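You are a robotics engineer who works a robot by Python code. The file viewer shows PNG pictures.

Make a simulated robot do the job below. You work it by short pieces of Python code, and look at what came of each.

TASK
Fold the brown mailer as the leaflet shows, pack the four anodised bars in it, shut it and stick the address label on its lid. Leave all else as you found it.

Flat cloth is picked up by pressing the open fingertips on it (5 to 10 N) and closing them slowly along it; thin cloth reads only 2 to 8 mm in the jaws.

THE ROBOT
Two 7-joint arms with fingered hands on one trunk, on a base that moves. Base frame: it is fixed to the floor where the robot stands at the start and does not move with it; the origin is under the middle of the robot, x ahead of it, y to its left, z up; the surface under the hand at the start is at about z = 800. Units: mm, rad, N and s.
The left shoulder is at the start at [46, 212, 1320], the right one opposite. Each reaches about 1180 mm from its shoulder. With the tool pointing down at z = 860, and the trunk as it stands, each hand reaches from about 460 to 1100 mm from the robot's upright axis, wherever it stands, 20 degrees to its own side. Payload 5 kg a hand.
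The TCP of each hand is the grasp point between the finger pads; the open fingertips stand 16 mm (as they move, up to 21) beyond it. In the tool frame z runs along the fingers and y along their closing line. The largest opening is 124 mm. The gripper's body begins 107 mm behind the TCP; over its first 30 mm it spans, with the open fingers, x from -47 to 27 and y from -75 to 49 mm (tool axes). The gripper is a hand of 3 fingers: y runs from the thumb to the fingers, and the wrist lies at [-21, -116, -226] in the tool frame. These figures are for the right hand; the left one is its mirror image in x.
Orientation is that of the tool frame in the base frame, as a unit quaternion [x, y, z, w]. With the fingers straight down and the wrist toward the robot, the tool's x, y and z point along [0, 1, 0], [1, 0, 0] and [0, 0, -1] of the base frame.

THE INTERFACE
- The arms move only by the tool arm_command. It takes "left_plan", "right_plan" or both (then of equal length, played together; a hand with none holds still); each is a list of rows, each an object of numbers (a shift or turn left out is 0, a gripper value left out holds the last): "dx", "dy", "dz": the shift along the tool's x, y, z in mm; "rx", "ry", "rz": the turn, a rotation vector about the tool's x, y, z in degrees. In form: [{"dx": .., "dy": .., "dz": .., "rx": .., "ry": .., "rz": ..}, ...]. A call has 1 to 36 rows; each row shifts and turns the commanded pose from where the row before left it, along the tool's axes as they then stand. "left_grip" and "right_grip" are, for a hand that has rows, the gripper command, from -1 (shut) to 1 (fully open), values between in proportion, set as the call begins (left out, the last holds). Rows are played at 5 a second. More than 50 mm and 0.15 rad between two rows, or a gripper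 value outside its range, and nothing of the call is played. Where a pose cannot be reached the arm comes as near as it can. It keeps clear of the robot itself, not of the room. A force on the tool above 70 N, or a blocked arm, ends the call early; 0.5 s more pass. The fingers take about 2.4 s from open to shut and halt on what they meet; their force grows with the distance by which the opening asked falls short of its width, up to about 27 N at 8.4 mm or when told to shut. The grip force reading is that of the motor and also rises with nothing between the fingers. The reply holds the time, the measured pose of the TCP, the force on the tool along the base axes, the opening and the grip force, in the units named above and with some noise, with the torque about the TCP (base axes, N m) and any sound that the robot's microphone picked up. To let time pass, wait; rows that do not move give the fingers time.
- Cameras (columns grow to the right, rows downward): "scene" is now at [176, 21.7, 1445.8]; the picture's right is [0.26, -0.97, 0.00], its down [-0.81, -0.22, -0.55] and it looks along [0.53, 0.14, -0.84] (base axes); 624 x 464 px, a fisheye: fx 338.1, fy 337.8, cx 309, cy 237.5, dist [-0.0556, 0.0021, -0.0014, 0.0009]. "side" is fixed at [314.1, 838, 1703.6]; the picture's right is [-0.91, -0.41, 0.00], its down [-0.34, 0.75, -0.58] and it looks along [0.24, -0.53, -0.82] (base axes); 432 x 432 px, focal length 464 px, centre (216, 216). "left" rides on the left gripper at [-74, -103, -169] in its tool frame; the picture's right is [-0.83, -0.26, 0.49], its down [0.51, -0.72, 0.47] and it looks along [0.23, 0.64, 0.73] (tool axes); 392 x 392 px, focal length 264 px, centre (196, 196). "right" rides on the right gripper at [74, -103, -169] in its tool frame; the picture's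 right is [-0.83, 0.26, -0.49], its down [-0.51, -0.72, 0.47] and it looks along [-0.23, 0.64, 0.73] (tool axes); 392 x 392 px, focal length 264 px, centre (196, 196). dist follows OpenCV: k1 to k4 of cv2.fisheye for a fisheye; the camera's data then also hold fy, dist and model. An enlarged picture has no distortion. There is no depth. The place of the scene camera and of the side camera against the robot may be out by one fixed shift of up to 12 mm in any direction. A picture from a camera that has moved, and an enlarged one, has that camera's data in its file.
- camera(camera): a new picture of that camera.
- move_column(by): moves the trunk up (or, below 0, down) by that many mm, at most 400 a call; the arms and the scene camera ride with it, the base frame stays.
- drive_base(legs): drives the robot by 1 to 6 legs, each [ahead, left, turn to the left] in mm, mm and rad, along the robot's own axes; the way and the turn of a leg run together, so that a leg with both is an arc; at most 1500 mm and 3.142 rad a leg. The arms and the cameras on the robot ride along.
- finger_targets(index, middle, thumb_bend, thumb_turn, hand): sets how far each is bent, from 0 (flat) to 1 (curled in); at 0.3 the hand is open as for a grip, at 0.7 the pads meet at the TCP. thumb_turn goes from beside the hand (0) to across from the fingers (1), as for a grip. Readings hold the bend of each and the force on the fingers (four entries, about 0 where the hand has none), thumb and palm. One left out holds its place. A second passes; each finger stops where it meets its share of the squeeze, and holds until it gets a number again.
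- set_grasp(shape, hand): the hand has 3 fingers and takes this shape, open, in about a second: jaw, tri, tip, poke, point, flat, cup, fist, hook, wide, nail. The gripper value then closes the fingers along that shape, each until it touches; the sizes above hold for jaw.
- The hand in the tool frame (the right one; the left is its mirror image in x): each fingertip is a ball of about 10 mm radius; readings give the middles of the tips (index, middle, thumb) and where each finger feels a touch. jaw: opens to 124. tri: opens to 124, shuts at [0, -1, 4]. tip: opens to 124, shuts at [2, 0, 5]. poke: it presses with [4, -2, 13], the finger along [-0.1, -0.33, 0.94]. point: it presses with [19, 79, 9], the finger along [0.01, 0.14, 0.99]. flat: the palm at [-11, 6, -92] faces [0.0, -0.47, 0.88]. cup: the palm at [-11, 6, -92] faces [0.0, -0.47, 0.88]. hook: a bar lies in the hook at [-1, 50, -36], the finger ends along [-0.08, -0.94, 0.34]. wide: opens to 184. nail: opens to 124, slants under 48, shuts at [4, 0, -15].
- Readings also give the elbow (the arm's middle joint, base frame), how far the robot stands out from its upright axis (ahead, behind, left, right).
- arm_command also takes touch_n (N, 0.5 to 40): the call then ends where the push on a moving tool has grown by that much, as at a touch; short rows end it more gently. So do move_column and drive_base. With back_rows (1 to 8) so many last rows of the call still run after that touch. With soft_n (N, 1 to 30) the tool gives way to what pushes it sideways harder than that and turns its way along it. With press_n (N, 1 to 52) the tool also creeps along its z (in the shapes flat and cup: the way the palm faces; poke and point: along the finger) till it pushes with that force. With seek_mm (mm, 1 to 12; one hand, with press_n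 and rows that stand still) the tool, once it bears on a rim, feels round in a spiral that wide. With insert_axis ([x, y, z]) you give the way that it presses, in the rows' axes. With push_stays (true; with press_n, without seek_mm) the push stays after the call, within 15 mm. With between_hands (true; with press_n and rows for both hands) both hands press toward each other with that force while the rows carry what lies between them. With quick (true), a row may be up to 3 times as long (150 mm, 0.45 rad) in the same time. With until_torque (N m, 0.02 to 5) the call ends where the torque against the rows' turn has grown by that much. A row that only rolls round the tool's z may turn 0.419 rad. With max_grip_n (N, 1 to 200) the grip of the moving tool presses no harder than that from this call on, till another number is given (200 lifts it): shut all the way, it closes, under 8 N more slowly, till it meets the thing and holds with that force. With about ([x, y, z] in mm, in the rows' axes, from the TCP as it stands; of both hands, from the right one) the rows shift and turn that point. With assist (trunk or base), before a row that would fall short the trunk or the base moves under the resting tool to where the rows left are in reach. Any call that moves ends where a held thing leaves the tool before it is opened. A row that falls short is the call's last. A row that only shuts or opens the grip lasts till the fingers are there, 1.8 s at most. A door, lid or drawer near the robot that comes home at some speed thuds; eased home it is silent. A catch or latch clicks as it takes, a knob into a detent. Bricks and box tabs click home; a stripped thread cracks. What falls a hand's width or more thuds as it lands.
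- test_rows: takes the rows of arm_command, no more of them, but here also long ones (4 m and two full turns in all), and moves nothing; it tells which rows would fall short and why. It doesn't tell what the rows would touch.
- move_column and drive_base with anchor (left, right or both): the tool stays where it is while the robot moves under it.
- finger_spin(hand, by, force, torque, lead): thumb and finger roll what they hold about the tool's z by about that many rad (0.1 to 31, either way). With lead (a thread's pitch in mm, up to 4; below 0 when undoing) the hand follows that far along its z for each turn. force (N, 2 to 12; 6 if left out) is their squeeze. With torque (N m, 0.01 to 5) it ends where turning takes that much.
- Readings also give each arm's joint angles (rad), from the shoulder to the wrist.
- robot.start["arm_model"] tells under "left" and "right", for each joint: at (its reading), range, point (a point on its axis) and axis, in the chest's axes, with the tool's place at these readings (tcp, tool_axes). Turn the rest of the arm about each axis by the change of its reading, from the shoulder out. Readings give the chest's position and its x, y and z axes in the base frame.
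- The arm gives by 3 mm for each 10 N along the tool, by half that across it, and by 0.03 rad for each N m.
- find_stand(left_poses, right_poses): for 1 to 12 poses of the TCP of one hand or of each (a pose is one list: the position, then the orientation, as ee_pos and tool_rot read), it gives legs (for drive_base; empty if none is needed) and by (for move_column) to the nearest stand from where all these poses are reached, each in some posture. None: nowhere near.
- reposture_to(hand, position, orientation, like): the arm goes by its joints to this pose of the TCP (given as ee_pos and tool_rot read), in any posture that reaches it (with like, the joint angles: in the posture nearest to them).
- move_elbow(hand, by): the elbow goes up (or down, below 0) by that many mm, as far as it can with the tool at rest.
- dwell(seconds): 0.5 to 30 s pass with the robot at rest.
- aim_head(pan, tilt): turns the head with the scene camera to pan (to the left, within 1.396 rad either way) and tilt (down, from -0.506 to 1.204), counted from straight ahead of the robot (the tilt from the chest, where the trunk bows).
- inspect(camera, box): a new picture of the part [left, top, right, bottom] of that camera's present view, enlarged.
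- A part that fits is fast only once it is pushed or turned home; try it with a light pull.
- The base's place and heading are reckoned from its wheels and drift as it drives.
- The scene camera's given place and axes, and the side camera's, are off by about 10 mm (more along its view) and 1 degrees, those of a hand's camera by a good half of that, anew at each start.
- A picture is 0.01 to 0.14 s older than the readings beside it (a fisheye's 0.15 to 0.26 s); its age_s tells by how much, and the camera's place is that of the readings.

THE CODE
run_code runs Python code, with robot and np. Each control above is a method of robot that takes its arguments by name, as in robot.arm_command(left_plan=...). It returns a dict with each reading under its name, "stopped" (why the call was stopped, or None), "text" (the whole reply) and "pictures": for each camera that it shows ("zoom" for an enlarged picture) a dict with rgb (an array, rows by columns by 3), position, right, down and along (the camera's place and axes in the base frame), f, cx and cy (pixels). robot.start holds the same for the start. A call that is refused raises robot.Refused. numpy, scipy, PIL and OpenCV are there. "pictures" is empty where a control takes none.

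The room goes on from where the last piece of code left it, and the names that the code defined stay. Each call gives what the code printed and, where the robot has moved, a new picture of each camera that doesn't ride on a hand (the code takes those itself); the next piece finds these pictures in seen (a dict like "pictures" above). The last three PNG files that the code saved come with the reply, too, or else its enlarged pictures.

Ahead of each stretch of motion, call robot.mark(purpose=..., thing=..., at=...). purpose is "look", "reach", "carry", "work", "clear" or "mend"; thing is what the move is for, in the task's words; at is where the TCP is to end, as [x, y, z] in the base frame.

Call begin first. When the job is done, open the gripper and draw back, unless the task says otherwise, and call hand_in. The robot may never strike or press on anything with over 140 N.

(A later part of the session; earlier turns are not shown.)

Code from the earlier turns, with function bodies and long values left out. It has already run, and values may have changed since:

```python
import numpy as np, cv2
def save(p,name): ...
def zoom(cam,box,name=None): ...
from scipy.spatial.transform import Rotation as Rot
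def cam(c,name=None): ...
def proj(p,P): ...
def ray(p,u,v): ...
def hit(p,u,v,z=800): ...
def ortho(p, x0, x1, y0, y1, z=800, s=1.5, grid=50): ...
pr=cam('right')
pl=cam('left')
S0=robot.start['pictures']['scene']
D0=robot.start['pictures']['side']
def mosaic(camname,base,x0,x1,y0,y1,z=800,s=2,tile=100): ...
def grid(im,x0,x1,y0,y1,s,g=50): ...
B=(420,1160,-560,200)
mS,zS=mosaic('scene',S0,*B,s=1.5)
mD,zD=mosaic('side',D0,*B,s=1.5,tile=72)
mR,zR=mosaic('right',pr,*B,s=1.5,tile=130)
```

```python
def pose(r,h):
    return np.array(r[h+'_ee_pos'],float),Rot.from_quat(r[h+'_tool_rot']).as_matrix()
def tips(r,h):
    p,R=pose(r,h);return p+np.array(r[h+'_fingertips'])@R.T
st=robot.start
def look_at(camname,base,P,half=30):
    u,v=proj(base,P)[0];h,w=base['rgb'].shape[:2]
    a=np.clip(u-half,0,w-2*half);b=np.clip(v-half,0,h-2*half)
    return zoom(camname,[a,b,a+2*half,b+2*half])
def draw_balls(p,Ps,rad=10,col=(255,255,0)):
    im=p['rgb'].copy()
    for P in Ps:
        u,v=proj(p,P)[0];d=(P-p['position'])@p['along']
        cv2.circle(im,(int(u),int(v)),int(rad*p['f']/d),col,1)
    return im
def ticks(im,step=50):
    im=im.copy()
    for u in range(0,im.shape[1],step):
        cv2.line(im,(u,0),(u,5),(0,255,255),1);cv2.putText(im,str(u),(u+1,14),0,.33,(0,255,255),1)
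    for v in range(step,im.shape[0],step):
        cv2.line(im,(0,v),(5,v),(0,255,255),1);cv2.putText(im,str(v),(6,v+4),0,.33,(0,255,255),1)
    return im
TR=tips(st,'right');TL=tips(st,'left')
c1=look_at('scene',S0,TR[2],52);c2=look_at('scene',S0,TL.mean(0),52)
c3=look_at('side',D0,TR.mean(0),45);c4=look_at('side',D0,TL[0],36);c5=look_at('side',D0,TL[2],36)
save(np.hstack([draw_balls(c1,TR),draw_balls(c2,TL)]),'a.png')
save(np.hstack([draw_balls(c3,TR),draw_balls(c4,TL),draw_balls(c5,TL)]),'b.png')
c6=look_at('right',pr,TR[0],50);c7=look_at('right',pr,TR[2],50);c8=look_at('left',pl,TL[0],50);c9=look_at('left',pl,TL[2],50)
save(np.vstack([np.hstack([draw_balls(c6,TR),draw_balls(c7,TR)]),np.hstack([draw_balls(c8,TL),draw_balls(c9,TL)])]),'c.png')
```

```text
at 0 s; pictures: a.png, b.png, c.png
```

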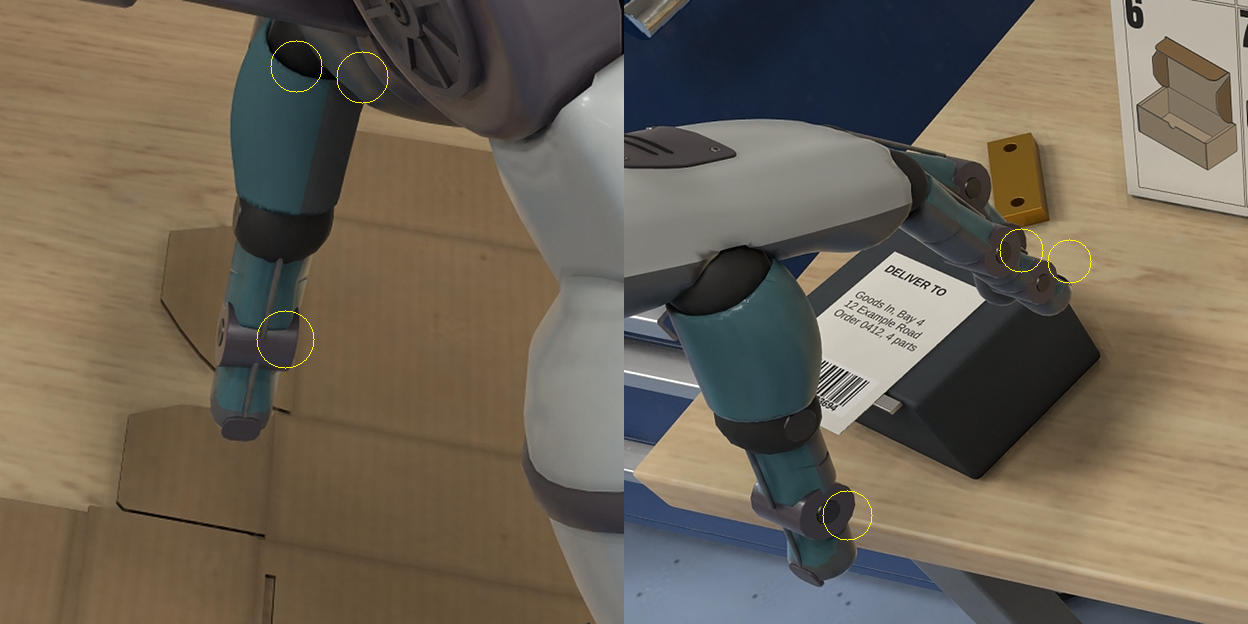

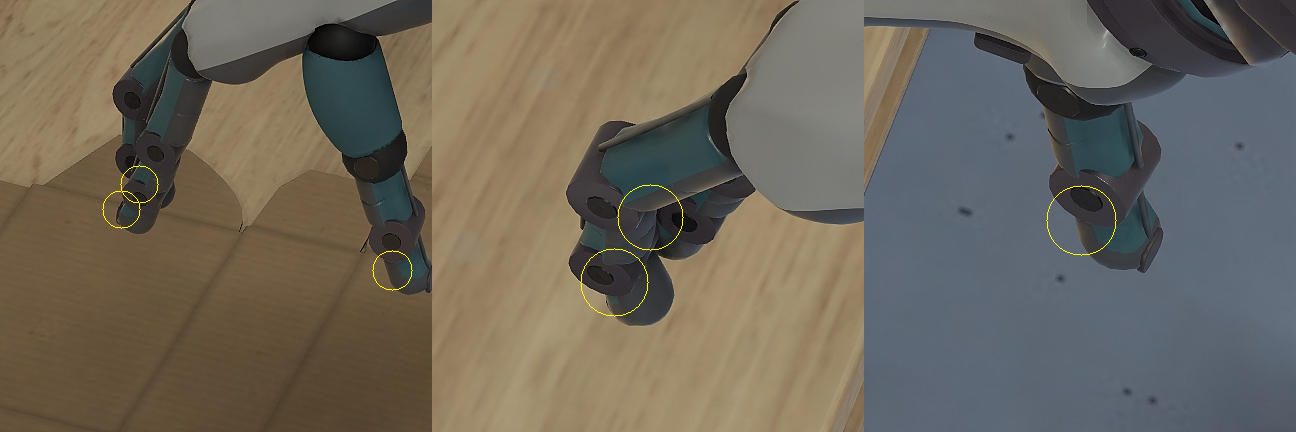

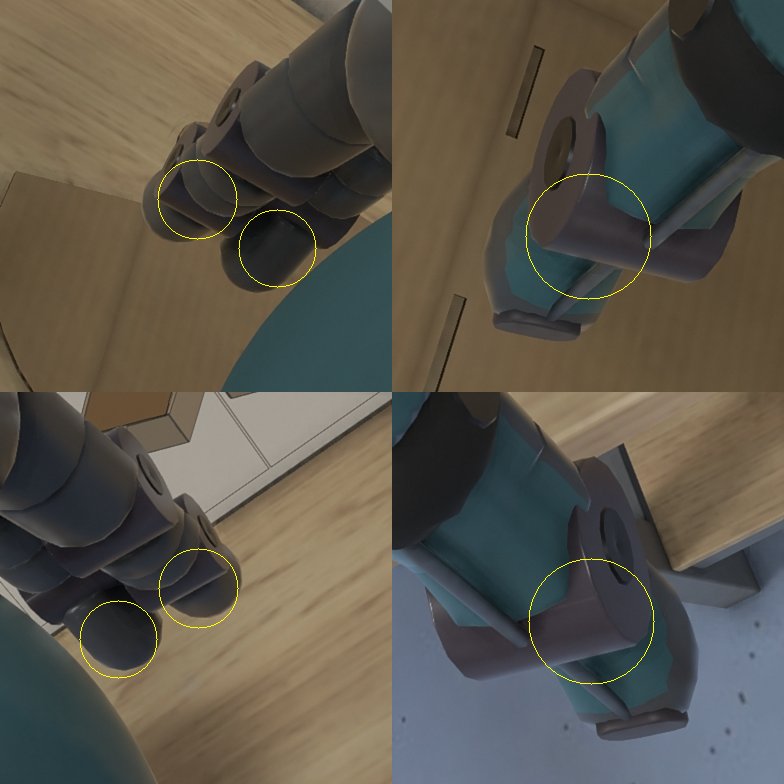

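```python
B2=(420,1130,-560,760)
mS2,zS2=mosaic('scene',S0,*B2,s=1.5);mD2,zD2=mosaic('side',D0,*B2,s=1.5,tile=72)
mR2,zR2=mosaic('right',pr,*B2,s=1.5,tile=130);mL2,zL2=mosaic('left',pl,*B2,s=1.5,tile=130)
def hp(m):
    g=cv2.cvtColor(m,cv2.COLOR_RGB2GRAY).astype(np.float32);g=np.log(g+5)
    return cv2.GaussianBlur(g,(0,0),1.2)-cv2.GaussianBlur(g,(0,0),8)
def woodmask(m):
    hsv=cv2.cvtColor(cv2.GaussianBlur(m,(0,0),1.5),cv2.COLOR_RGB2HSV)
    return (hsv[...,0]>10)&(hsv[...,0]<26)&(hsv[...,1]>60)&(hsv[...,2]>95)
def match(A,Bm,hw=36,sr=60,step=50,th=0.6):
    a=hp(A);b=hp(Bm);ma=woodmask(A);mb=woodmask(Bm);out=[]
    for r in range(hw,a.shape[0]-hw,step):
        for c in range(hw,a.shape[1]-hw,step):
            if ma[r-hw:r+hw,c-hw:c+hw].mean()<.995: continue
            r0=max(r-hw-sr,0);c0=max(c-hw-sr,0)
            res=cv2.matchTemplate(b[r0:r+hw+sr,c0:c+hw+sr],a[r-hw:r+hw,c-hw:c+hw],cv2.TM_CCOEFF_NORMED)
            _,mx,_,(cc,rr)=cv2.minMaxLoc(res)
            r2=r0+rr+hw;c2=c0+cc+hw
            if mx>th and mb[r2-hw:r2+hw,c2-hw:c2+hw].mean()>.99: out.append((c,r,c2,r2,mx))
    return np.array(out)
M={}
for n,(A,Bm) in {'SD':(mS2,mD2),'RD':(mR2,mD2),'RS':(mR2,mS2),'LD':(mL2,mD2),'LS':(mL2,mS2)}.items():
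    M[n]=match(A,Bm);print(n,len(M[n]))
im=mS2.copy()
for c,r,c2,r2,mx in M['SD']:
    cv2.arrowedLine(im,(int(c),int(r)),(int(c2),int(r2)),(0,0,255),1)
save(cv2.resize(im,None,fx=.7,fy=.7,interpolation=cv2.INTER_AREA),'a.png')
im=mR2.copy()
for c,r,c2,r2,mx in M['RD']:
    cv2.arrowedLine(im,(int(c),int(r)),(int(c2),int(r2)),(0,0,255),1)
save(cv2.resize(im,None,fx=.7,fy=.7,interpolation=cv2.INTER_AREA),'b.png')
im=mL2.copy()
for c,r,c2,r2,mx in M['LD']:
    cv2.arrowedLine(im,(int(c),int(r)),(int(c2),int(r2)),(0,0,255),1)
save(cv2.resize(im,None,fx=.7,fy=.7,interpolation=cv2.INTER_AREA),'c.png')
```

```text
SD 111
RD 27
RS 64
LD 50
LS 63
at 0 s; pictures: a.png, b.png, c.png
```

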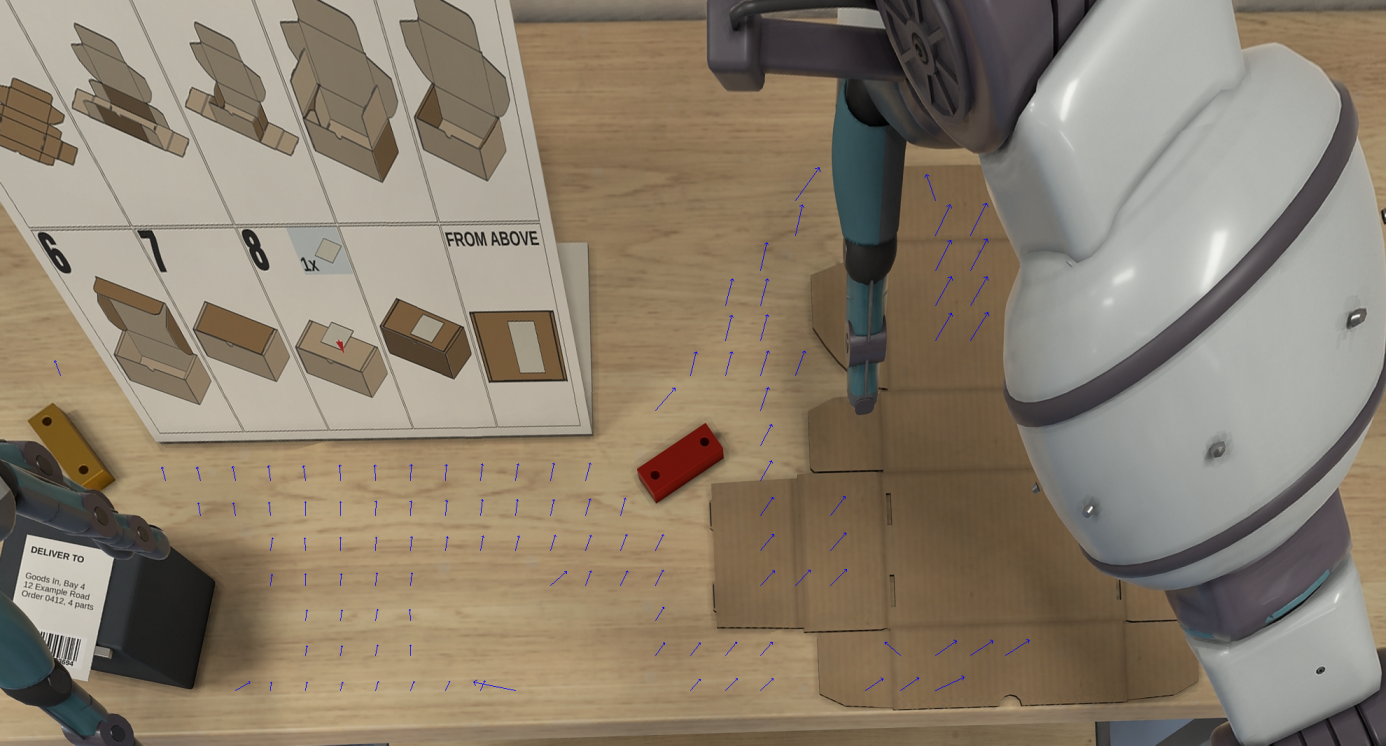

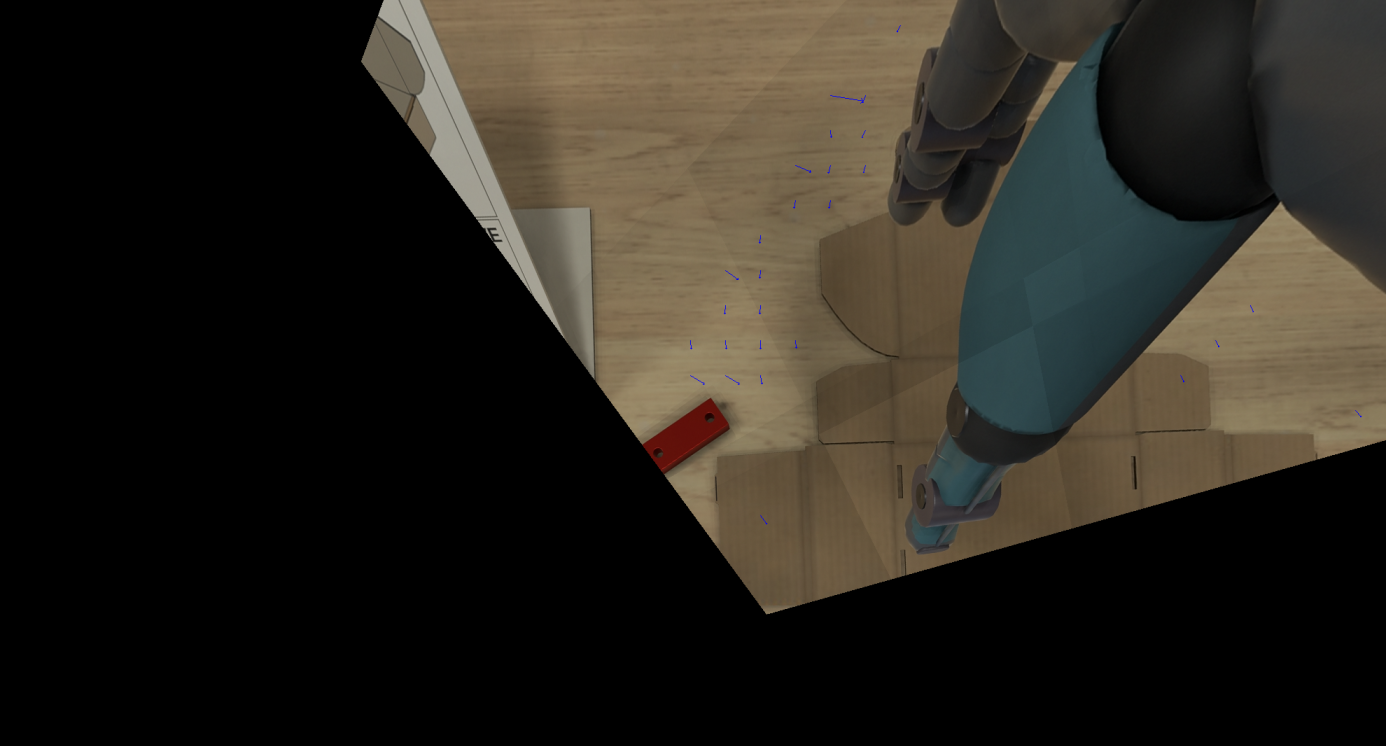

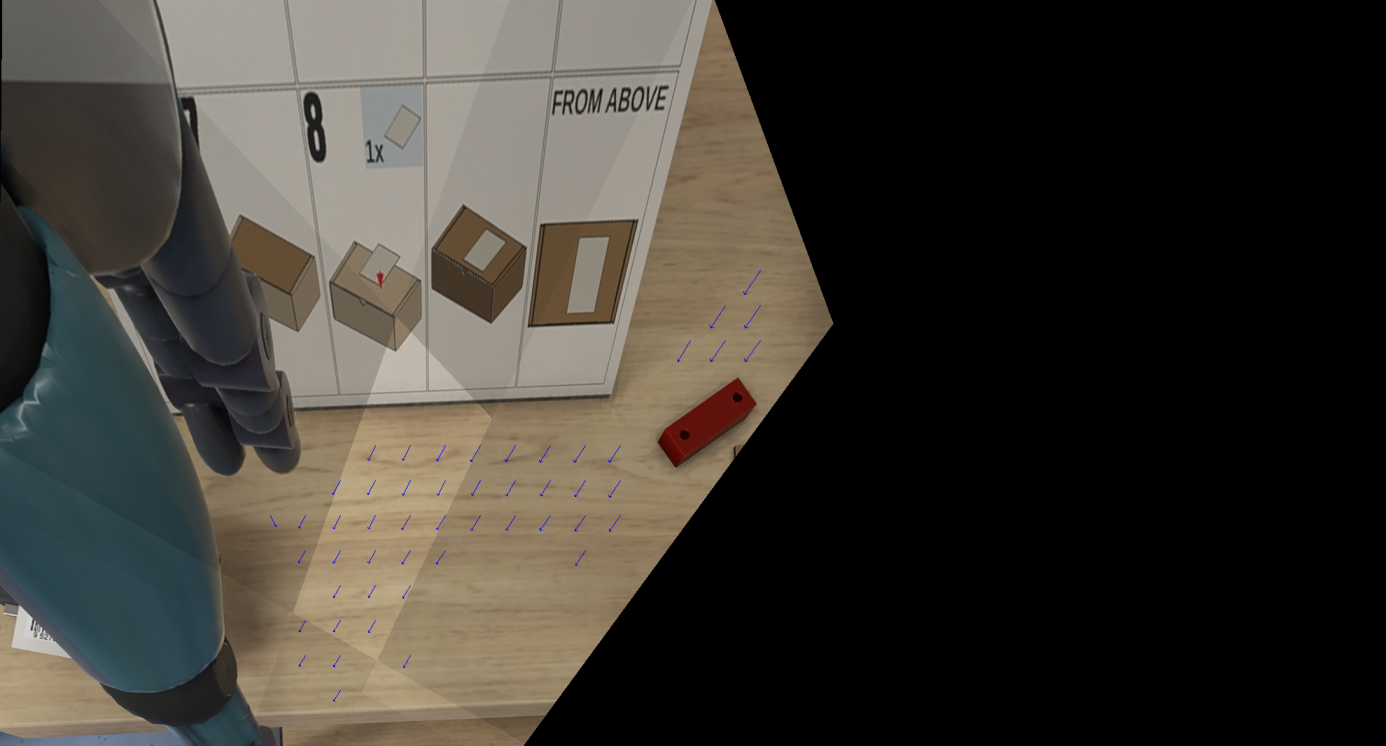

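```python
from scipy.optimize import least_squares
CB={'S':S0,'D':D0,'R':pr,'L':pl}
def axes(p): return np.array([p['right'],p['down'],p['along']]).T
def corr(p,x):
    A=axes(p);q=dict(p);q['position']=p['position']+A@x[:3]
    A2=A@Rot.from_rotvec(x[3:6]).as_matrix();q['right'],q['down'],q['along']=A2.T
    return q
def m2w(c,r,Bx,s=1.5,z=800): return np.array([Bx[1]-r/s,Bx[3]-c/s,z])
def dcam(k,P):
    d=axes(CB[k]).T@(P-CB[k]['position']);return d/np.linalg.norm(d)
def oncard(P):
    x,y=P[:2]
    return (-530<y<110 and 500<x<730) or (-440<y<15 and x<1030)
pairs=[]
for n,m in M.items():
    for c,r,c2,r2,mx in m:
        P=m2w(c,r,B2);Q=m2w(c2,r2,B2)
        if oncard(P) or oncard(Q): continue
        pairs.append((n[0],dcam(n[0],P),n[1],dcam(n[1],Q)))
print(len(pairs))
known=[('S',c1,(241,405),TR[2]),('S',c2,(424,293),TL[0]),('S',c2,(371,283),TL[1]),('S',c2,(202,553),TL[2]),
('D',c3,(136,214),TR[0]),('D',c3,(410,273),TR[2]),('D',c4,(209,293),TL[0]),('D',c4,(245,227),TL[1]),('D',c5,(253,232),TL[2]),
('R',c6,(182,203),TR[0]),('R',c6,(259,254),TR[1]),('L',c8,(201,186),TL[0]),('L',c8,(118,238),TL[1])]
kn=[(k,axes(p).T@ray(p,*uv),P) for k,p,uv,P in known]
# free points in the first mosaics
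fp={'slotLB':{'S':(429,751),'D':(454,721),'R':(445,710)},'slotLBn':{'S':(431,795),'D':(456,767),'R':(446,756)},
'slotLF':{'S':(434,867),'D':(460,842),'R':(450,831)},'slotRFn':{'S':(759,901),'D':(799,875)},
'slotRBn':{'D':(792,753),'R':(781,743)},
'innerLback':{'S':(177,737),'D':(192,711),'R':(185,698)},'innerLfront':{'S':(185,941),'D':(203,921)},
'outerLback':{'S':(299,723),'D':(317,695),'R':(311,683)},'outerLfront':{'S':(309,947),'D':(331,926)},
'earLBtip':{'S':(314,634),'D':(333,601),'R':(326,590)},'earLBlow':{'S':(323,719),'D':(343,690),'R':(335,678)},
'lidflapLfar':{'S':(318,439),'D':(335,399),'R':(331,388)},'lidflapLnear':{'S':(322,513),'D':(338,475),'R':(334,464)},
'lidLhinge':{'S':(428,600),'D':(449,566),'R':(444,554)},
'earLFtip':{'S':(331,1036),'D':(355,1018)},'frontL':{'S':(437,1058),'D':(462,1041)},'notchL':{'S':(588,1054),'D':(623,1035)},'notchR':{'S':(619,1053),'D':(655,1034)},
'frontR':{'S':(770,1048),'D':(812,1027)},'earRFtip':{'S':(872,1019),'D':(919,995)},
'innerRback':{'D':(1045,675),'R':(1036,666)},'earRBtip':{'D':(893,578),'R':(886,568)},
'lidspot':{'S':(559,404),'D':(583,359)},'redhole1':{'S':(167,676),'D':(195,653),'R':(174,641)},'redhole2':{'S':(96,723),'D':(123,703),'R':(100,692)}}
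fpd={n:{k:dcam(k,m2w(*uv,B)) for k,uv in o.items()} for n,o in fp.items()}
def tri(rays):
    A=np.zeros((3,3));b=np.zeros(3)
    for o,d in rays:
        Pm=np.eye(3)-np.outer(d,d);A+=Pm;b+=Pm@o
    X=np.linalg.solve(A,b)
    return X,np.concatenate([np.cross(X-o,d) for o,d in rays])
KS='SDRL'
def resid(x):
    C={k:corr(CB[k],x[6*i:6*i+6]) for i,k in enumerate(KS)};A={k:axes(C[k]) for k in KS};zt=x[24];out=[]
    def h(k,d):
        d=A[k]@d;o=C[k]['position'];return (o+d*(zt-o[2])/d[2])[:2]
    for k1,d1,k2,d2 in pairs: out+=list((h(k1,d1)-h(k2,d2))/np.array([.7,1.2]))
    for k,d,P in kn: out+=list(np.cross(P-C[k]['position'],A[k]@d)/1.0)
    for n,o in fpd.items(): out+=list(tri([(C[k]['position'],A[k]@d) for k,d in o.items()])[1]/.5)
    for i,k in enumerate(KS):
        s=(12,.02) if k in 'SD' else (5,.01)
        out+=list(x[6*i:6*i+3]/s[0])+list(x[6*i+3:6*i+6]/s[1])
    out.append((zt-800)/10)
    return np.array(out)
x0=np.zeros(25);x0[24]=800
sol=least_squares(resid,x0,loss='soft_l1',x_scale=np.r_[np.tile([1,1,1,.002,.002,.002],4),1]);X=sol.x
sol=least_squares(resid,X,loss='cauchy',x_scale=np.r_[np.tile([1,1,1,.002,.002,.002],4),1]);X=sol.x
np.set_printoptions(precision=2,suppress=True,linewidth=150)
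for i,k in enumerate(KS): print(k,X[6*i:6*i+3],np.degrees(X[6*i+3:6*i+6]))
print('table',X[24],np.median(np.abs(sol.fun)))
C={k:corr(CB[k],X[6*i:6*i+6]) for i,k in enumerate(KS)}
for k,d,P in kn: print(k,np.linalg.norm(np.cross(P-C[k]['position'],axes(C[k])@d)).round(1),end='; ')
print()
for n,o in fpd.items():
    P,e=tri([(C[k]['position'],axes(C[k])@d) for k,d in o.items()]);print(n,P,np.abs(e).max().round(1))
```

```text
263
Traceback (most recent call last):
  File "code12", line 25, in <module>
    kn=[(k,axes(p).T@ray(p,*uv),P) for k,p,uv,P in known]
           ~~~~^^^
  File "code12", line 4, in axes
    def axes(p): return np.array([p['right'],p['down'],p['along']]).T
                                  ~^^^^^^^^^
IndexError: invalid index to scalar variable.
at 0 s; pictures: none, as the robot has not moved
```

```python
cc2=look_at('scene',S0,TL.mean(0),52)
known=[(k,(cc2 if not isinstance(p,dict) else p),uv,P) for k,p,uv,P in known]
kn=[(k,axes(p).T@ray(p,*uv),P) for k,p,uv,P in known]
fp={'slotLB':{'S':(429,751),'D':(454,721),'R':(445,710)},'slotLBn':{'S':(431,795),'D':(456,767),'R':(446,756)},
'slotLF':{'S':(434,867),'D':(460,842),'R':(450,831)},'slotRFn':{'S':(759,901),'D':(799,875)},
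'slotRBn':{'D':(792,753),'R':(781,743)},
'innerLback':{'S':(177,737),'D':(192,711),'R':(185,698)},'innerLfront':{'S':(185,941),'D':(203,921)},
'outerLback':{'S':(299,723),'D':(317,695),'R':(311,683)},'outerLfront':{'S':(309,947),'D':(331,926)},
'earLBtip':{'S':(314,634),'D':(333,601),'R':(326,590)},'earLBlow':{'S':(323,719),'D':(343,690),'R':(335,678)},
'lidflapLfar':{'S':(318,439),'D':(335,399),'R':(331,388)},'lidflapLnear':{'S':(322,513),'D':(338,475),'R':(334,464)},
'lidLhinge':{'S':(428,600),'D':(449,566),'R':(444,554)},
'earLFtip':{'S':(331,1036),'D':(355,1018)},'frontL':{'S':(437,1058),'D':(462,1041)},'notchL':{'S':(588,1054),'D':(623,1035)},'notchR':{'S':(619,1053),'D':(655,1034)},
'frontR':{'S':(770,1048),'D':(812,1027)},'earRFtip':{'S':(872,1019),'D':(919,995)},
'innerRback':{'D':(1045,675),'R':(1036,666)},'earRBtip':{'D':(893,578),'R':(886,568)},
'lidspot':{'S':(559,404),'D':(583,359)},'redhole1':{'S':(167,676),'D':(195,653),'R':(174,641)},'redhole2':{'S':(96,723),'D':(123,703),'R':(100,692)}}
fpd={n:{k:dcam(k,m2w(*uv,B)) for k,uv in o.items()} for n,o in fp.items()}
def tri(rays):
    A=np.zeros((3,3));b=np.zeros(3)
    for o,d in rays:
        Pm=np.eye(3)-np.outer(d,d);A+=Pm;b+=Pm@o
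    X=np.linalg.solve(A,b)
    return X,np.concatenate([np.cross(X-o,d) for o,d in rays])
KS='SDRL'
def resid(x):
    C={k:corr(CB[k],x[6*i:6*i+6]) for i,k in enumerate(KS)};A={k:axes(C[k]) for k in KS};zt=x[24];out=[]
    def h(k,d):
        d=A[k]@d;o=C[k]['position'];return (o+d*(zt-o[2])/d[2])[:2]
    for k1,d1,k2,d2 in pairs: out+=list((h(k1,d1)-h(k2,d2))/np.array([.7,1.2]))
    for k,d,P in kn: out+=list(np.cross(P-C[k]['position'],A[k]@d)/1.0)
    for n,o in fpd.items(): out+=list(tri([(C[k]['position'],A[k]@d) for k,d in o.items()])[1]/.5)
    for i,k in enumerate(KS):
        s=(12,.02) if k in 'SD' else (5,.01)
        out+=list(x[6*i:6*i+3]/s[0])+list(x[6*i+3:6*i+6]/s[1])
    out.append((zt-800)/10)
    return np.array(out)
x0=np.zeros(25);x0[24]=800
sol=least_squares(resid,x0,loss='soft_l1',x_scale=np.r_[np.tile([1,1,1,.002,.002,.002],4),1]);X=sol.x
sol=least_squares(resid,X,loss='cauchy',x_scale=np.r_[np.tile([1,1,1,.002,.002,.002],4),1]);X=sol.x
np.set_printoptions(precision=2,suppress=True,linewidth=150)
for i,k in enumerate(KS): print(k,X[6*i:6*i+3],np.degrees(X[6*i+3:6*i+6]))
print('table',X[24],np.median(np.abs(sol.fun)))
C={k:corr(CB[k],X[6*i:6*i+6]) for i,k in enumerate(KS)}
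for k,d,P in kn: print(k,np.linalg.norm(np.cross(P-C[k]['position'],axes(C[k])@d)).round(1),end='; ')
print()
for n,o in fpd.items():
    P,e=tri([(C[k]['position'],axes(C[k])@d) for k,d in o.items()]);print(n,P,np.abs(e).max().round(1))
```

```text
S [  5.87 -14.89  -7.37] [ 0.34  0.7  -0.69]
D [ 0.73  4.56 14.04] [ 0.52 -0.54  0.29]
R [3.21 0.87 1.63] [ 0.32  0.19 -0.3 ]
L [-1.47  1.84  9.29] [-0.04  0.01  0.33]
table 800.2656318716163 0.23080312143616902
S 0.4; S 1.1; S 1.8; S 2.0; D 0.3; D 0.4; D 21.0; D 22.4; D 0.3; R 0.4; R 0.9; L 0.2; L 0.6; 
slotLB [ 689.67 -100.54  803.4 ] 0.3
slotLBn [ 659.29 -101.7   803.18] 0.4
slotLF [ 609.67 -104.14  803.03] 0.1
slotRFn [ 588.51 -327.96  803.48] 0.1
slotRBn [ 668.79 -322.86  804.83] 0.1
innerLback [696.61  71.94 802.85] 0.2
innerLfront [557.22  65.91 802.26] 0.1
outerLback [707.51 -11.42 802.55] 0.3
outerLfront [554.13 -18.76 802.2 ] 0.2
earLBtip [769.   -21.33 803.49] 0.3
earLBlow [710.39 -27.6  803.33] 0.1
lidflapLfar [903.25 -23.8  803.98] 0.3
lidflapLnear [853.49 -26.49 802.66] 0.2
lidLhinge [793.45 -99.49 803.18] 0.2
earLFtip [493.31 -34.01 802.07] 0.2
frontL [ 479.1  -106.79  800.36] 0.3
notchL [ 482.3  -210.2   802.92] 0.2
notchR [ 483.11 -231.52  802.88] 0.2
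frontR [ 487.97 -336.18  802.31] 0.2
earRFtip [ 509.06 -407.25  802.27] 0.4
innerRback [ 725.3  -506.46  794.84] 0.2
earRBtip [ 785.85 -393.45  803.91] 0.1
lidspot [ 931.54 -189.91  803.23] 0.1
redhole1 [730.3   78.05 812.66] 0.1
redhole2 [697.22 125.56 812.85] 0.3
at 0 s; pictures: 156_zoom.png
```

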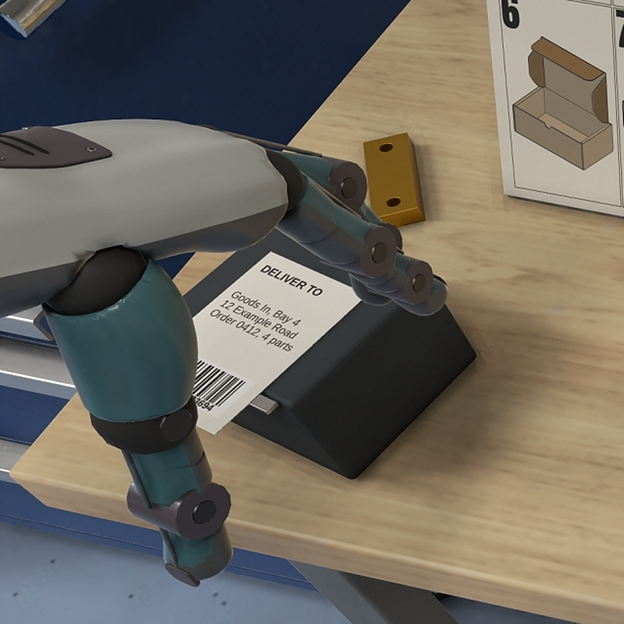

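```python
known[6]=('D',c4,(209,293),TL[1]);known[7]=('D',c4,(245,227),TL[0])
kn=[(k,axes(p).T@ray(p,*uv),P) for k,p,uv,P in known]
sol=least_squares(resid,X,loss='cauchy',x_scale=np.r_[np.tile([1,1,1,.002,.002,.002],4),1]);X=sol.x
for i,k in enumerate(KS): print(k,X[6*i:6*i+3],np.degrees(X[6*i+3:6*i+6]))
print(X[24])
CORR={'scene':X[0:6].copy(),'side':X[6:12].copy(),'right':X[12:18].copy(),'left':X[18:24].copy()}
def cam(c,name=None):
    p=corr(robot.camera(camera=c)['pictures'][c],CORR[c])
    if name: save(p,name)
    return p
def zoom(c,box,name=None):
    p=corr(robot.inspect(camera=c,box=[int(b) for b in box])['pictures']['zoom'],CORR[c])
    if name: save(p,name)
    return p
S=cam('scene');D=cam('side')
B3=(440,1160,-540,180)
mD3,_=mosaic('side',D,*B3,z=803,s=2,tile=72)
save(grid(mD3,*B3,2),'a.png')
```

```text
S [  5.76 -14.86  -7.51] [ 0.34  0.71 -0.68]
D [ 0.2   4.92 13.57] [ 0.53 -0.52  0.31]
R [3.2  0.84 1.82] [ 0.3   0.2  -0.29]
L [-1.6   1.97  9.48] [-0.04  0.02  0.34]
799.8204277340899
at 0 s; pictures: a.png
```

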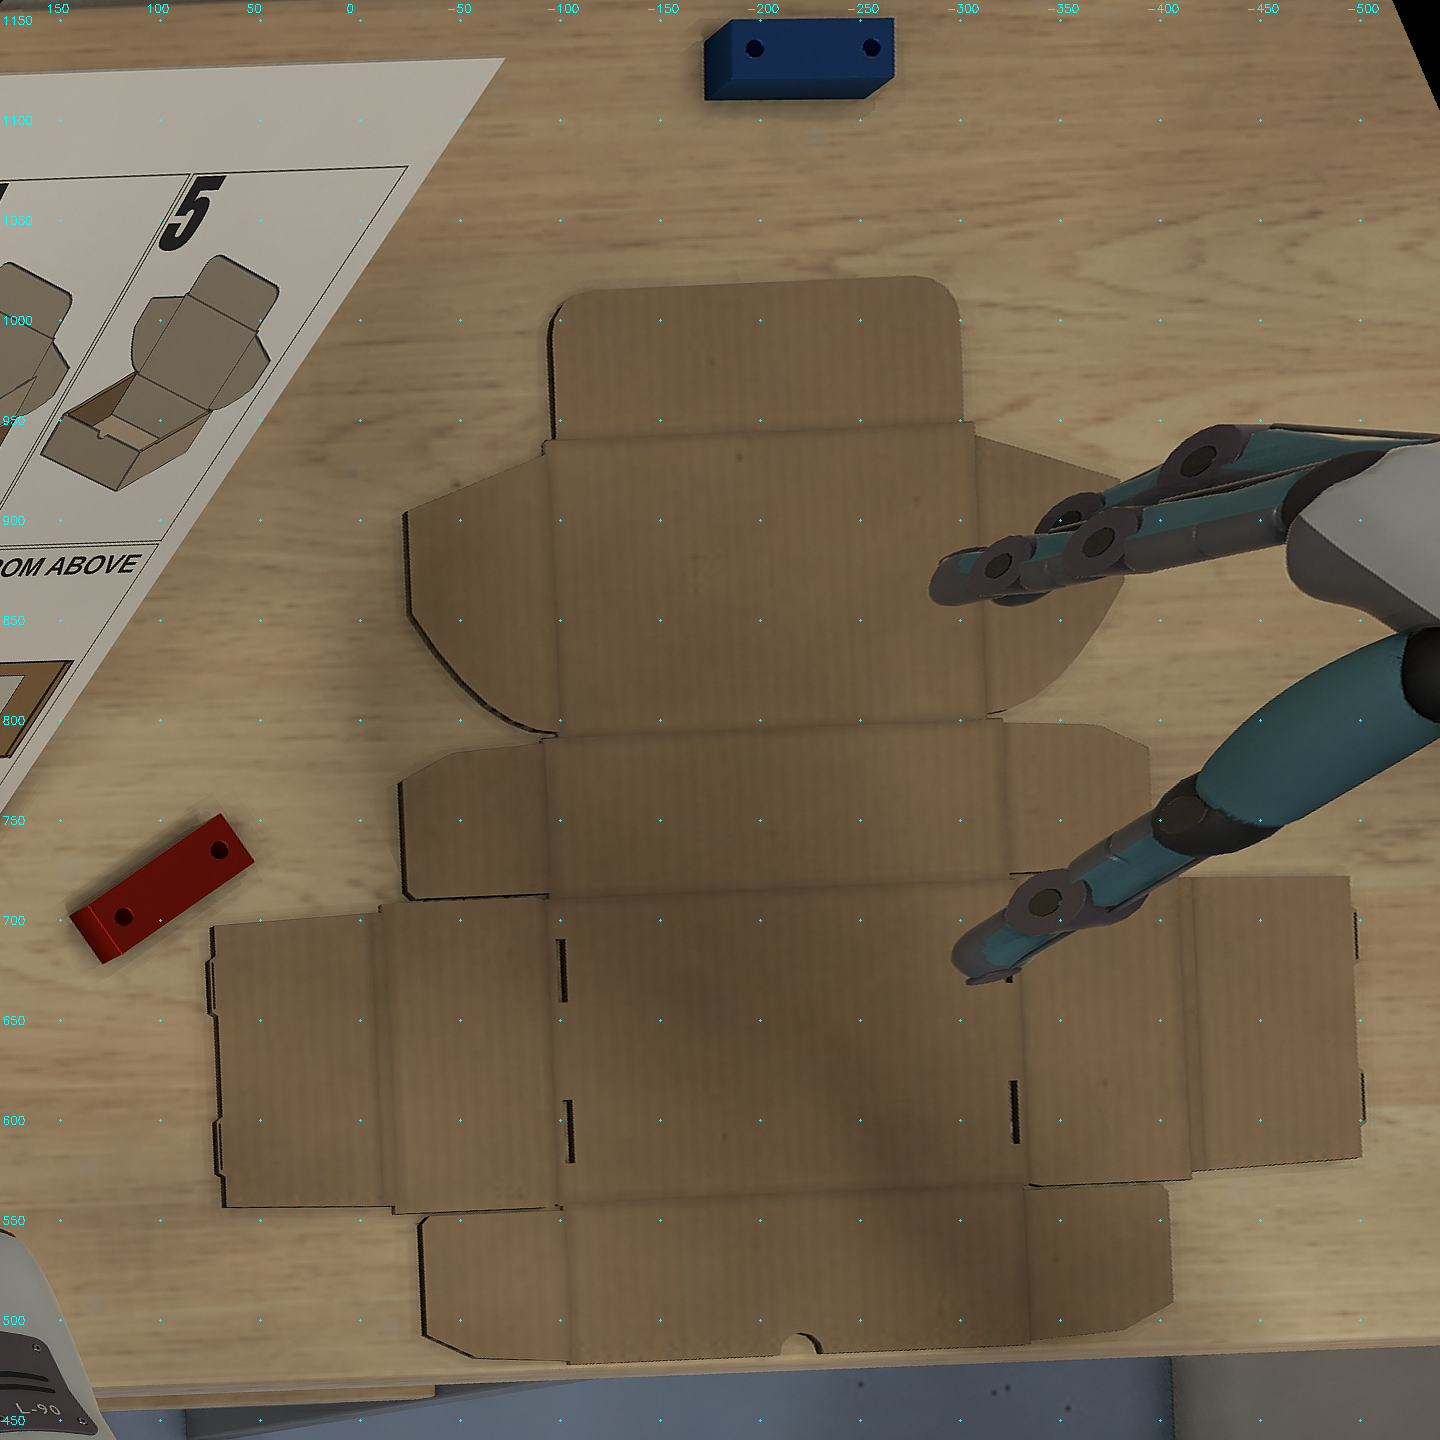

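```python
zb=zoom('side',[290,0,432,200],'a.png')
zc=zoom('scene',[420,280,624,464],'b.png')
zd=zoom('scene',[150,330,420,464],'c.png')
print('bench leg foot',hit(D,383,148,0),hit(D,402,88,0),'shelf corner',hit(D,404,113,250))
print('table corner FR',hit(S,580,338,800),'BR',hit(S,545,160,800),'FL',hit(S,78,231,800))
print('feet',hit(S,268,441,60),hit(S,325,453,60),hit(D,352,352,60))
print('table leg',hit(S,455,377,0),hit(S,183,319,0))
print('other',hit(S,510,442,0),hit(S,540,440,0))
```

```text
bench leg foot [ 241.73 -983.02    0.  ] [  246.5 -1481.9     0. ] shelf corner [ 214.11 -968.61  250.  ]
table corner FR [ 492.46 -667.63  800.  ] BR [1196.9  -657.97  800.  ] FL [449.29 769.73 800.  ]
feet [100.21 140.07  60.  ] [111.35 -91.69  60.  ] [124.99 120.83  60.  ]
table leg [ 556.73 -606.61    0.  ] [510.19 700.59   0.  ]
other [ 247.14 -988.23    0.  ] [  251.46 -1199.59     0.  ]
at 0 s; pictures: a.png, b.png, c.png
```

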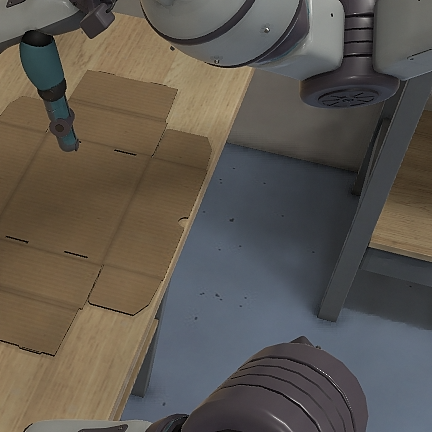

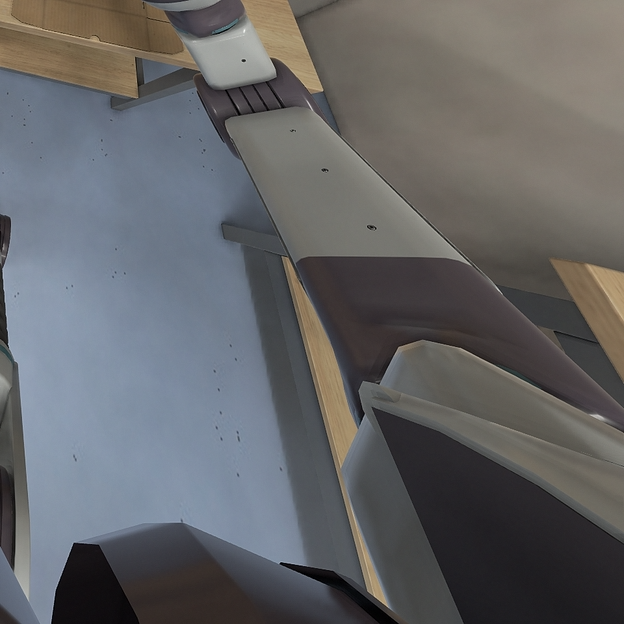

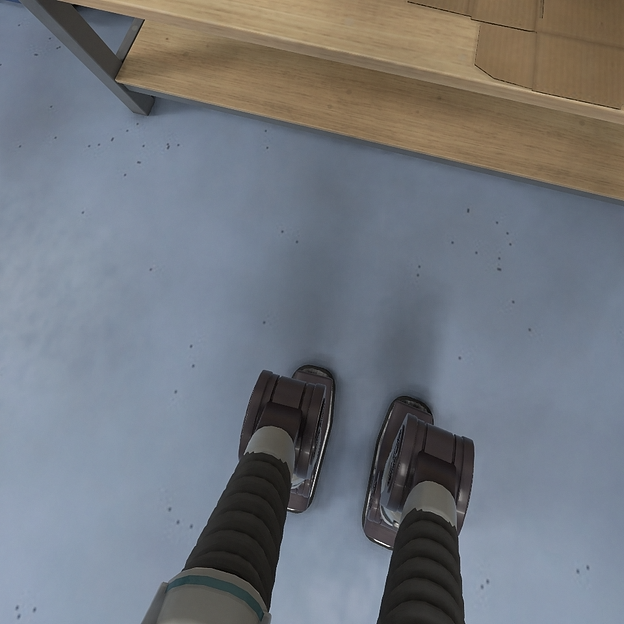

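```python
def to_tool_plane(p,uv,r,h,xt):
    P,R=pose(r,h);o=R.T@(p['position']-P);d=R.T@ray(p,*uv)
    return o+d*(xt-o[0])/d[0]
q=corr(cc2,CORR['scene'])
for n,uv,xt in [('tip',(424,293),-9),('DIP',(420,283),-22),('PIP',(379,251),-24),('MCP',(283,190),-20),('mPIP',(348,187),4),('thIP',(204,513),-13),('thMCP',(177,426),-14),('thbase',(85,285),-10),('thtip',(202,553),0),('thnail0',(165,563),0),('thnail1',(197,584),0)]:
    print(n,to_tool_plane(q,uv,st,'left',xt))
q=corr(c3,CORR['side'])
for n,uv,xt in [('tip',(136,214),9),('DIP',(137,199),20),('PIP',(156,154),22),('MCP',(190,55),15),('mPIP',(132,100),-4),('mDIP',(128,161),-5),('thIP',(391,242),12),('thMCP',(367,165),14),('thbase',(342,42),10),('thtip',(410,273),0),('nail',(428,280),0)]:
    print(n,to_tool_plane(q,uv,st,'right',xt))
zoom('side',[232,20,292,80],'a.png');zoom('side',[185,10,245,70],'b.png');zoom('scene',[70,210,130,270],'c.png')
```

```text
tip [-9.   71.55  3.84]
DIP [-22.    62.74 -15.84]
PIP [-24.    52.91 -45.76]
MCP [-20.    35.75 -93.78]
mPIP [  4.    78.   -50.47]
thIP [-13.   -65.4  -21.52]
thMCP [-14.   -50.15 -56.91]
thbase [ -10.    -37.21 -116.14]
thtip [  0.   -71.51   3.73]
thnail0 [  0.   -83.15  -7.67]
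thnail1 [  0.   -81.42  11.35]
tip [ 9.   71.14  3.88]
DIP [ 20.    64.97 -13.4 ]
PIP [ 22.    53.15 -42.58]
MCP [ 15.    38.02 -93.5 ]
mPIP [ -4.    77.7  -49.67]
mDIP [ -5.    81.48 -14.7 ]
thIP [ 12.   -64.87 -20.43]
thMCP [ 14.   -51.03 -59.38]
thbase [  10.    -34.16 -114.36]
thtip [  0.   -71.79   3.11]
nail [  0.   -81.22   4.37]
at 0 s; pictures: a.png, b.png, c.png
```

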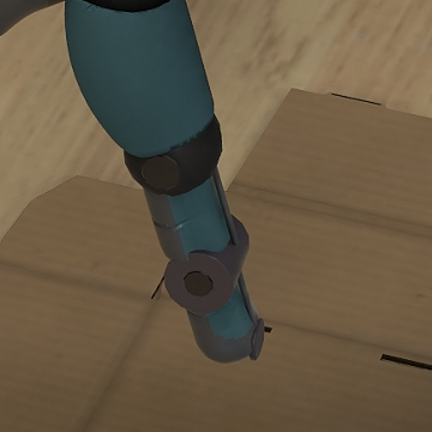

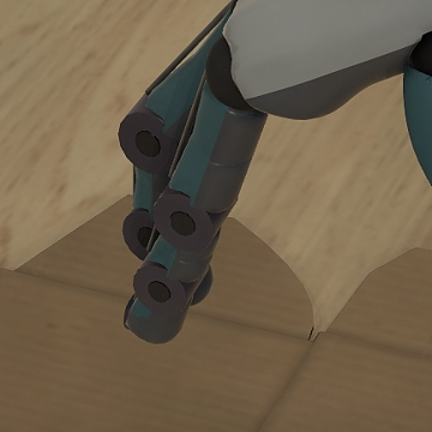

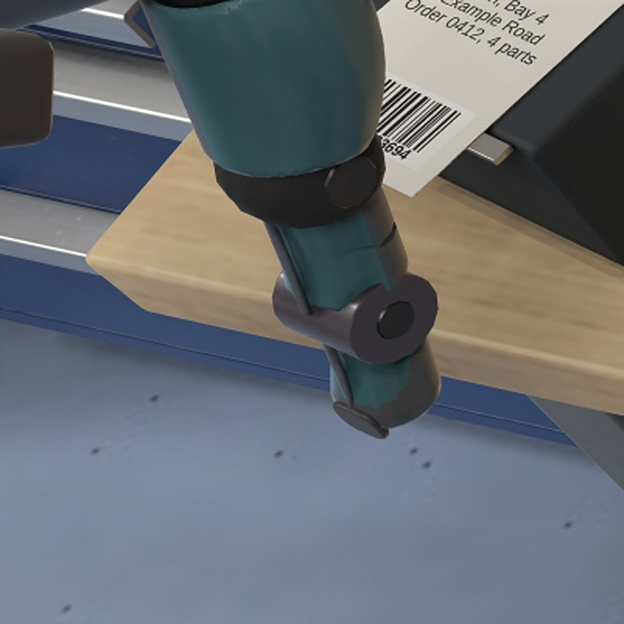

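```python
from scipy.interpolate import PchipInterpolator
from scipy.spatial.transform import Slerp
LAST=dict(robot.start)
CMD={h:pose(LAST,h) for h in ('left','right')}
def unit(a): a=np.array(a,float);return a/np.linalg.norm(a)
def Rz(d): return Rot.from_euler('z',d,degrees=True).as_matrix()
def Rax(ax,d): return Rot.from_rotvec(unit(ax)*np.radians(d)).as_matrix()
R0=np.array([[0,1,0],[1,0,0],[0,0,-1.]]).T
def ori(yaw=0,pitch=0,roll=0):
    # from fingers-down, wrist toward robot: pitch>0 swings tool z toward tool y; roll>0 swings tool z to the left (tool x); yaw about vertical
    return Rz(yaw)@Rax([1,0,0],roll)@Rax([0,1,0],-pitch)@R0
def show(r,hands=('left','right')):
    print('t=%.1f'%r['time_s'],'stopped:',r.get('stopped'))
    for h in hands:
        p,R=pose(r,h)
        print(' ',h,p,'F',r[h+'_contact_force'],'gap',r[h+'_finger_gap'],'ff',r[h+'_finger forces'],'tips',tips(r,h).round(1).tolist())
    for l in r['text'].split('\n'):
        if any(k in l.lower() for k in ('sound','click','thud','short','heard','crack')): print('  >>',l)
def upd(r,sync=()):
    global LAST
    LAST=r
    for h in sync: CMD[h]=pose(r,h)
    return r
def sync(h): CMD[h]=pose(LAST,h)
def mkrows(h,poses,start=None):
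    p,R=start or CMD[h];rows=[]
    for q,Q in poses:
        d=R.T@(np.array(q)-p);w=np.degrees(Rot.from_matrix(R.T@Q).as_rotvec())
        rows.append(dict(dx=float(d[0]),dy=float(d[1]),dz=float(d[2]),rx=float(w[0]),ry=float(w[1]),rz=float(w[2])));p,R=np.array(q,float),Q
    return rows
def path(h,wps,step=35,rstep=7,n=None,ease=True,start=None):
    s=start or CMD[h];P=[s[0]];Rs=[s[1]]
    for w in wps:
        if isinstance(w,tuple): P.append(np.array(w[0],float));Rs.append(w[1])
        else: P.append(np.array(w,float));Rs.append(Rs[-1])
    P=np.array(P);RR=Rot.from_matrix(np.array(Rs))
    c=[max(np.linalg.norm(P[i+1]-P[i])/step,np.degrees((RR[i].inv()*RR[i+1]).magnitude())/rstep,1e-3) for i in range(len(P)-1)]
    T=np.r_[0,np.cumsum(c)]
    if n is None: n=int(np.ceil(T[-1]+(1.5 if ease and T[-1]>2 else 0)))
    n=max(n,1)
    wgt=np.ones(n)
    if ease and n>=4: wgt[0]=wgt[-1]=.45;wgt[1]=wgt[-2]=.85
    t=np.minimum(np.cumsum(wgt)/wgt.sum()*T[-1],T[-1])
    f=PchipInterpolator(T,P);sl=Slerp(T,RR)
    return [(f(x),sl(x).as_matrix()) for x in t]
def play(left=None,right=None,lg=None,rg=None,quiet=False,test=False,**kw):
    pl_={'left':left,'right':right};a={}
    n=max(len(v) for v in pl_.values() if v)
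    for h,v in pl_.items():
        if v:
            v=list(v)+[v[-1]]*(n-len(v));pl_[h]=v;a[h+'_plan']=mkrows(h,v)
    if test:
        r=robot.test_rows(**a);print(r['text']);return r
    if lg is not None: a['left_grip']=lg
    if rg is not None: a['right_grip']=rg
    r=robot.arm_command(**a,**kw);upd(r)
    for h,v in pl_.items():
        if v:
            if r['stopped'] or any(k in kw for k in ('touch_n','press_n','soft_n')): sync(h)
            else: CMD[h]=(np.array(v[-1][0],float),v[-1][1])
    if not quiet: show(r,[h for h in pl_ if pl_[h]] )
    return r
def go(left=None,right=None,step=35,rstep=7,ease=True,**kw):
    n=max(len(path(h,w,step,rstep,ease=ease)) for h,w in (('left',left),('right',right)) if w)
    return play(path('left',left,step,rstep,n,ease) if left else None,path('right',right,step,rstep,n,ease) if right else None,**kw)
AM=robot.start['arm_model']
def fk(h,q,r=None):
    r=r or LAST;m=AM[h];T=np.eye(4);pts=[]
    for i in range(7):
        pts.append(T[:3,:3]@np.array(m['point'][i])+T[:3,3])
        Rm=Rot.from_rotvec(unit(m['axis'][i])*(q[i]-m['at'][i])).as_matrix();A=np.eye(4);A[:3,:3]=Rm;A[:3,3]=np.array(m['point'][i])-Rm@np.array(m['point'][i]);T=T@A
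    Cx=np.array(r['chest axes']).T;c=np.array(r['chest position'])
    return c+Cx@(T[:3,:3]@np.array(m['tcp'])+T[:3,3]),Cx@T[:3,:3]@np.array(m['tool_axes']).T,[c+Cx@p for p in pts]
def ik(h,p,R,q0=None,r=None):
    r=r or LAST;q0=np.array(r[h+'_joint angles'] if q0 is None else q0);rg=np.array(AM[h]['range'])
    def f(q):
        a,b,_=fk(h,q,r);return np.r_[a-p,300*Rot.from_matrix(b@R.T).as_rotvec(),1.*(q-q0)]
    s=least_squares(f,np.clip(q0,rg[:,0]+.03,rg[:,1]-.03),bounds=(rg[:,0]+.02,rg[:,1]-.02))
    return s.x,np.linalg.norm(s.fun[:6]),fk(h,s.x,r)[2]
print(fk('right',LAST['right_joint angles']),LAST['right_elbow'])
rr=dict(LAST);rr['chest position']=np.array(LAST['chest position'])+[-30,-230,0]
for h,p,R in [('left',[640,-150,817],ori(-90)),('left',[600,-150,817],ori(-88)),('right',[340,-260,800],ori(25)),('right',[420,-250,860],ori(25)),('right',[600,-330,840],ori(92)),('right',[900,-390,815],ori(92)),('right',[1020,-200,815],ori(0))]:
    q,e,pts=ik(h,np.array(p),R,r=rr);print(h,p,q,round(e,1),pts[3],pts[5])
```

```text
(array([ 671.49,  -46.27, 1017.28]), array([[-0.,  1.,  0.],
       [ 1.,  0.,  0.],
       [ 0.,  0., -1.]]), [array([  46.25, -128.4 , 1319.91]), array([  46.25, -212.1 , 1319.91]), array([ 131.44, -267.27, 1218.37]), array([ 356.93, -374.68,  992.52]), array([ 441.91, -277.94, 1060.89]), array([ 555.6 ,  -67.73, 1242.75]), array([ 588.7 ,  -67.69, 1198.79])]) [355.4, -373.3, 988.3]
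left [640, -150, 817] [ 0.79  0.26 -0.32  1.57  1.   -1.67 -1.1 ] 0.0 [255.    91.77 918.72] [ 661.31  -34.31 1042.53]
left [600, -150, 817] [ 0.71  0.3  -0.33  1.7   1.01 -1.65 -1.01] 0.0 [221.1  109.99 905.63] [ 617.26  -33.63 1042.53]
right [340, -260, 800] [ 0.49  0.73 -1.04  2.43  0.04 -1.36  0.82] 0.0 [  95.31 -739.02  951.51] [ 244.03 -328.28 1025.52]
right [420, -250, 860] [ 0.64  0.64 -0.92  2.39  0.25 -1.48  0.72] 0.0 [ 160.71 -705.85  946.15] [ 324.03 -318.28 1085.52]
right [600, -330, 840] [ 0.8   0.46 -0.48  1.7   1.2  -1.57 -0.99] 0.0 [ 245.32 -640.    947.76] [ 625.38 -445.05 1065.49]
right [900, -390, 815] [ 1.52  0.08 -0.23  0.16  0.9  -1.4  -1.78] 23.3 [ 473.51 -473.37 1178.23] [ 895.94 -502.15 1047.69]
right [1020, -200, 815] [ 1.52 -0.19 -0.68  0.16  0.3  -0.68  0.45] 29.2 [ 460.27 -331.97 1175.48] [ 870.36 -230.09 1042.23]
at 0 s; pictures: none, as the robot has not moved
```

```python
robot.mark(purpose='reach',thing='brown mailer',at=[670,-275,1015])
r=upd(robot.drive_base(legs=[[0,-230,0]]),('left','right'));show(r)
r=upd(robot.aim_head(pan=0.0,tilt=0.95),('left','right'))
print(r['robot x, y, heading'],r['chest position'])
```

```text
t=2.8 stopped: None
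  left [ 418.   204.9 1017.2] F [-0.2, -0.9, -0.2] gap 123.3 ff [0.0, 0.0, 0.0, 0.0, 0.0, 0.0] tips [[488.4, 195.6, 1013.0], [488.9, 220.2, 1012.4], [346.0, 205.3, 1015.8]]
  right [ 671.1 -269.9 1016.8] F [0.5, -1.0, 0.5] gap 123.7 ff [0.0, 0.1, 0.0, 0.0, 0.0, 0.0] tips [[741.8, -260.9, 1012.9], [743.6, -285.9, 1011.5], [599.0, -270.0, 1014.4]]
[-1.5, -225.2, -0.002] [25.5, -226.8, 1326.3]
at 4 s; pictures: scene, side
```

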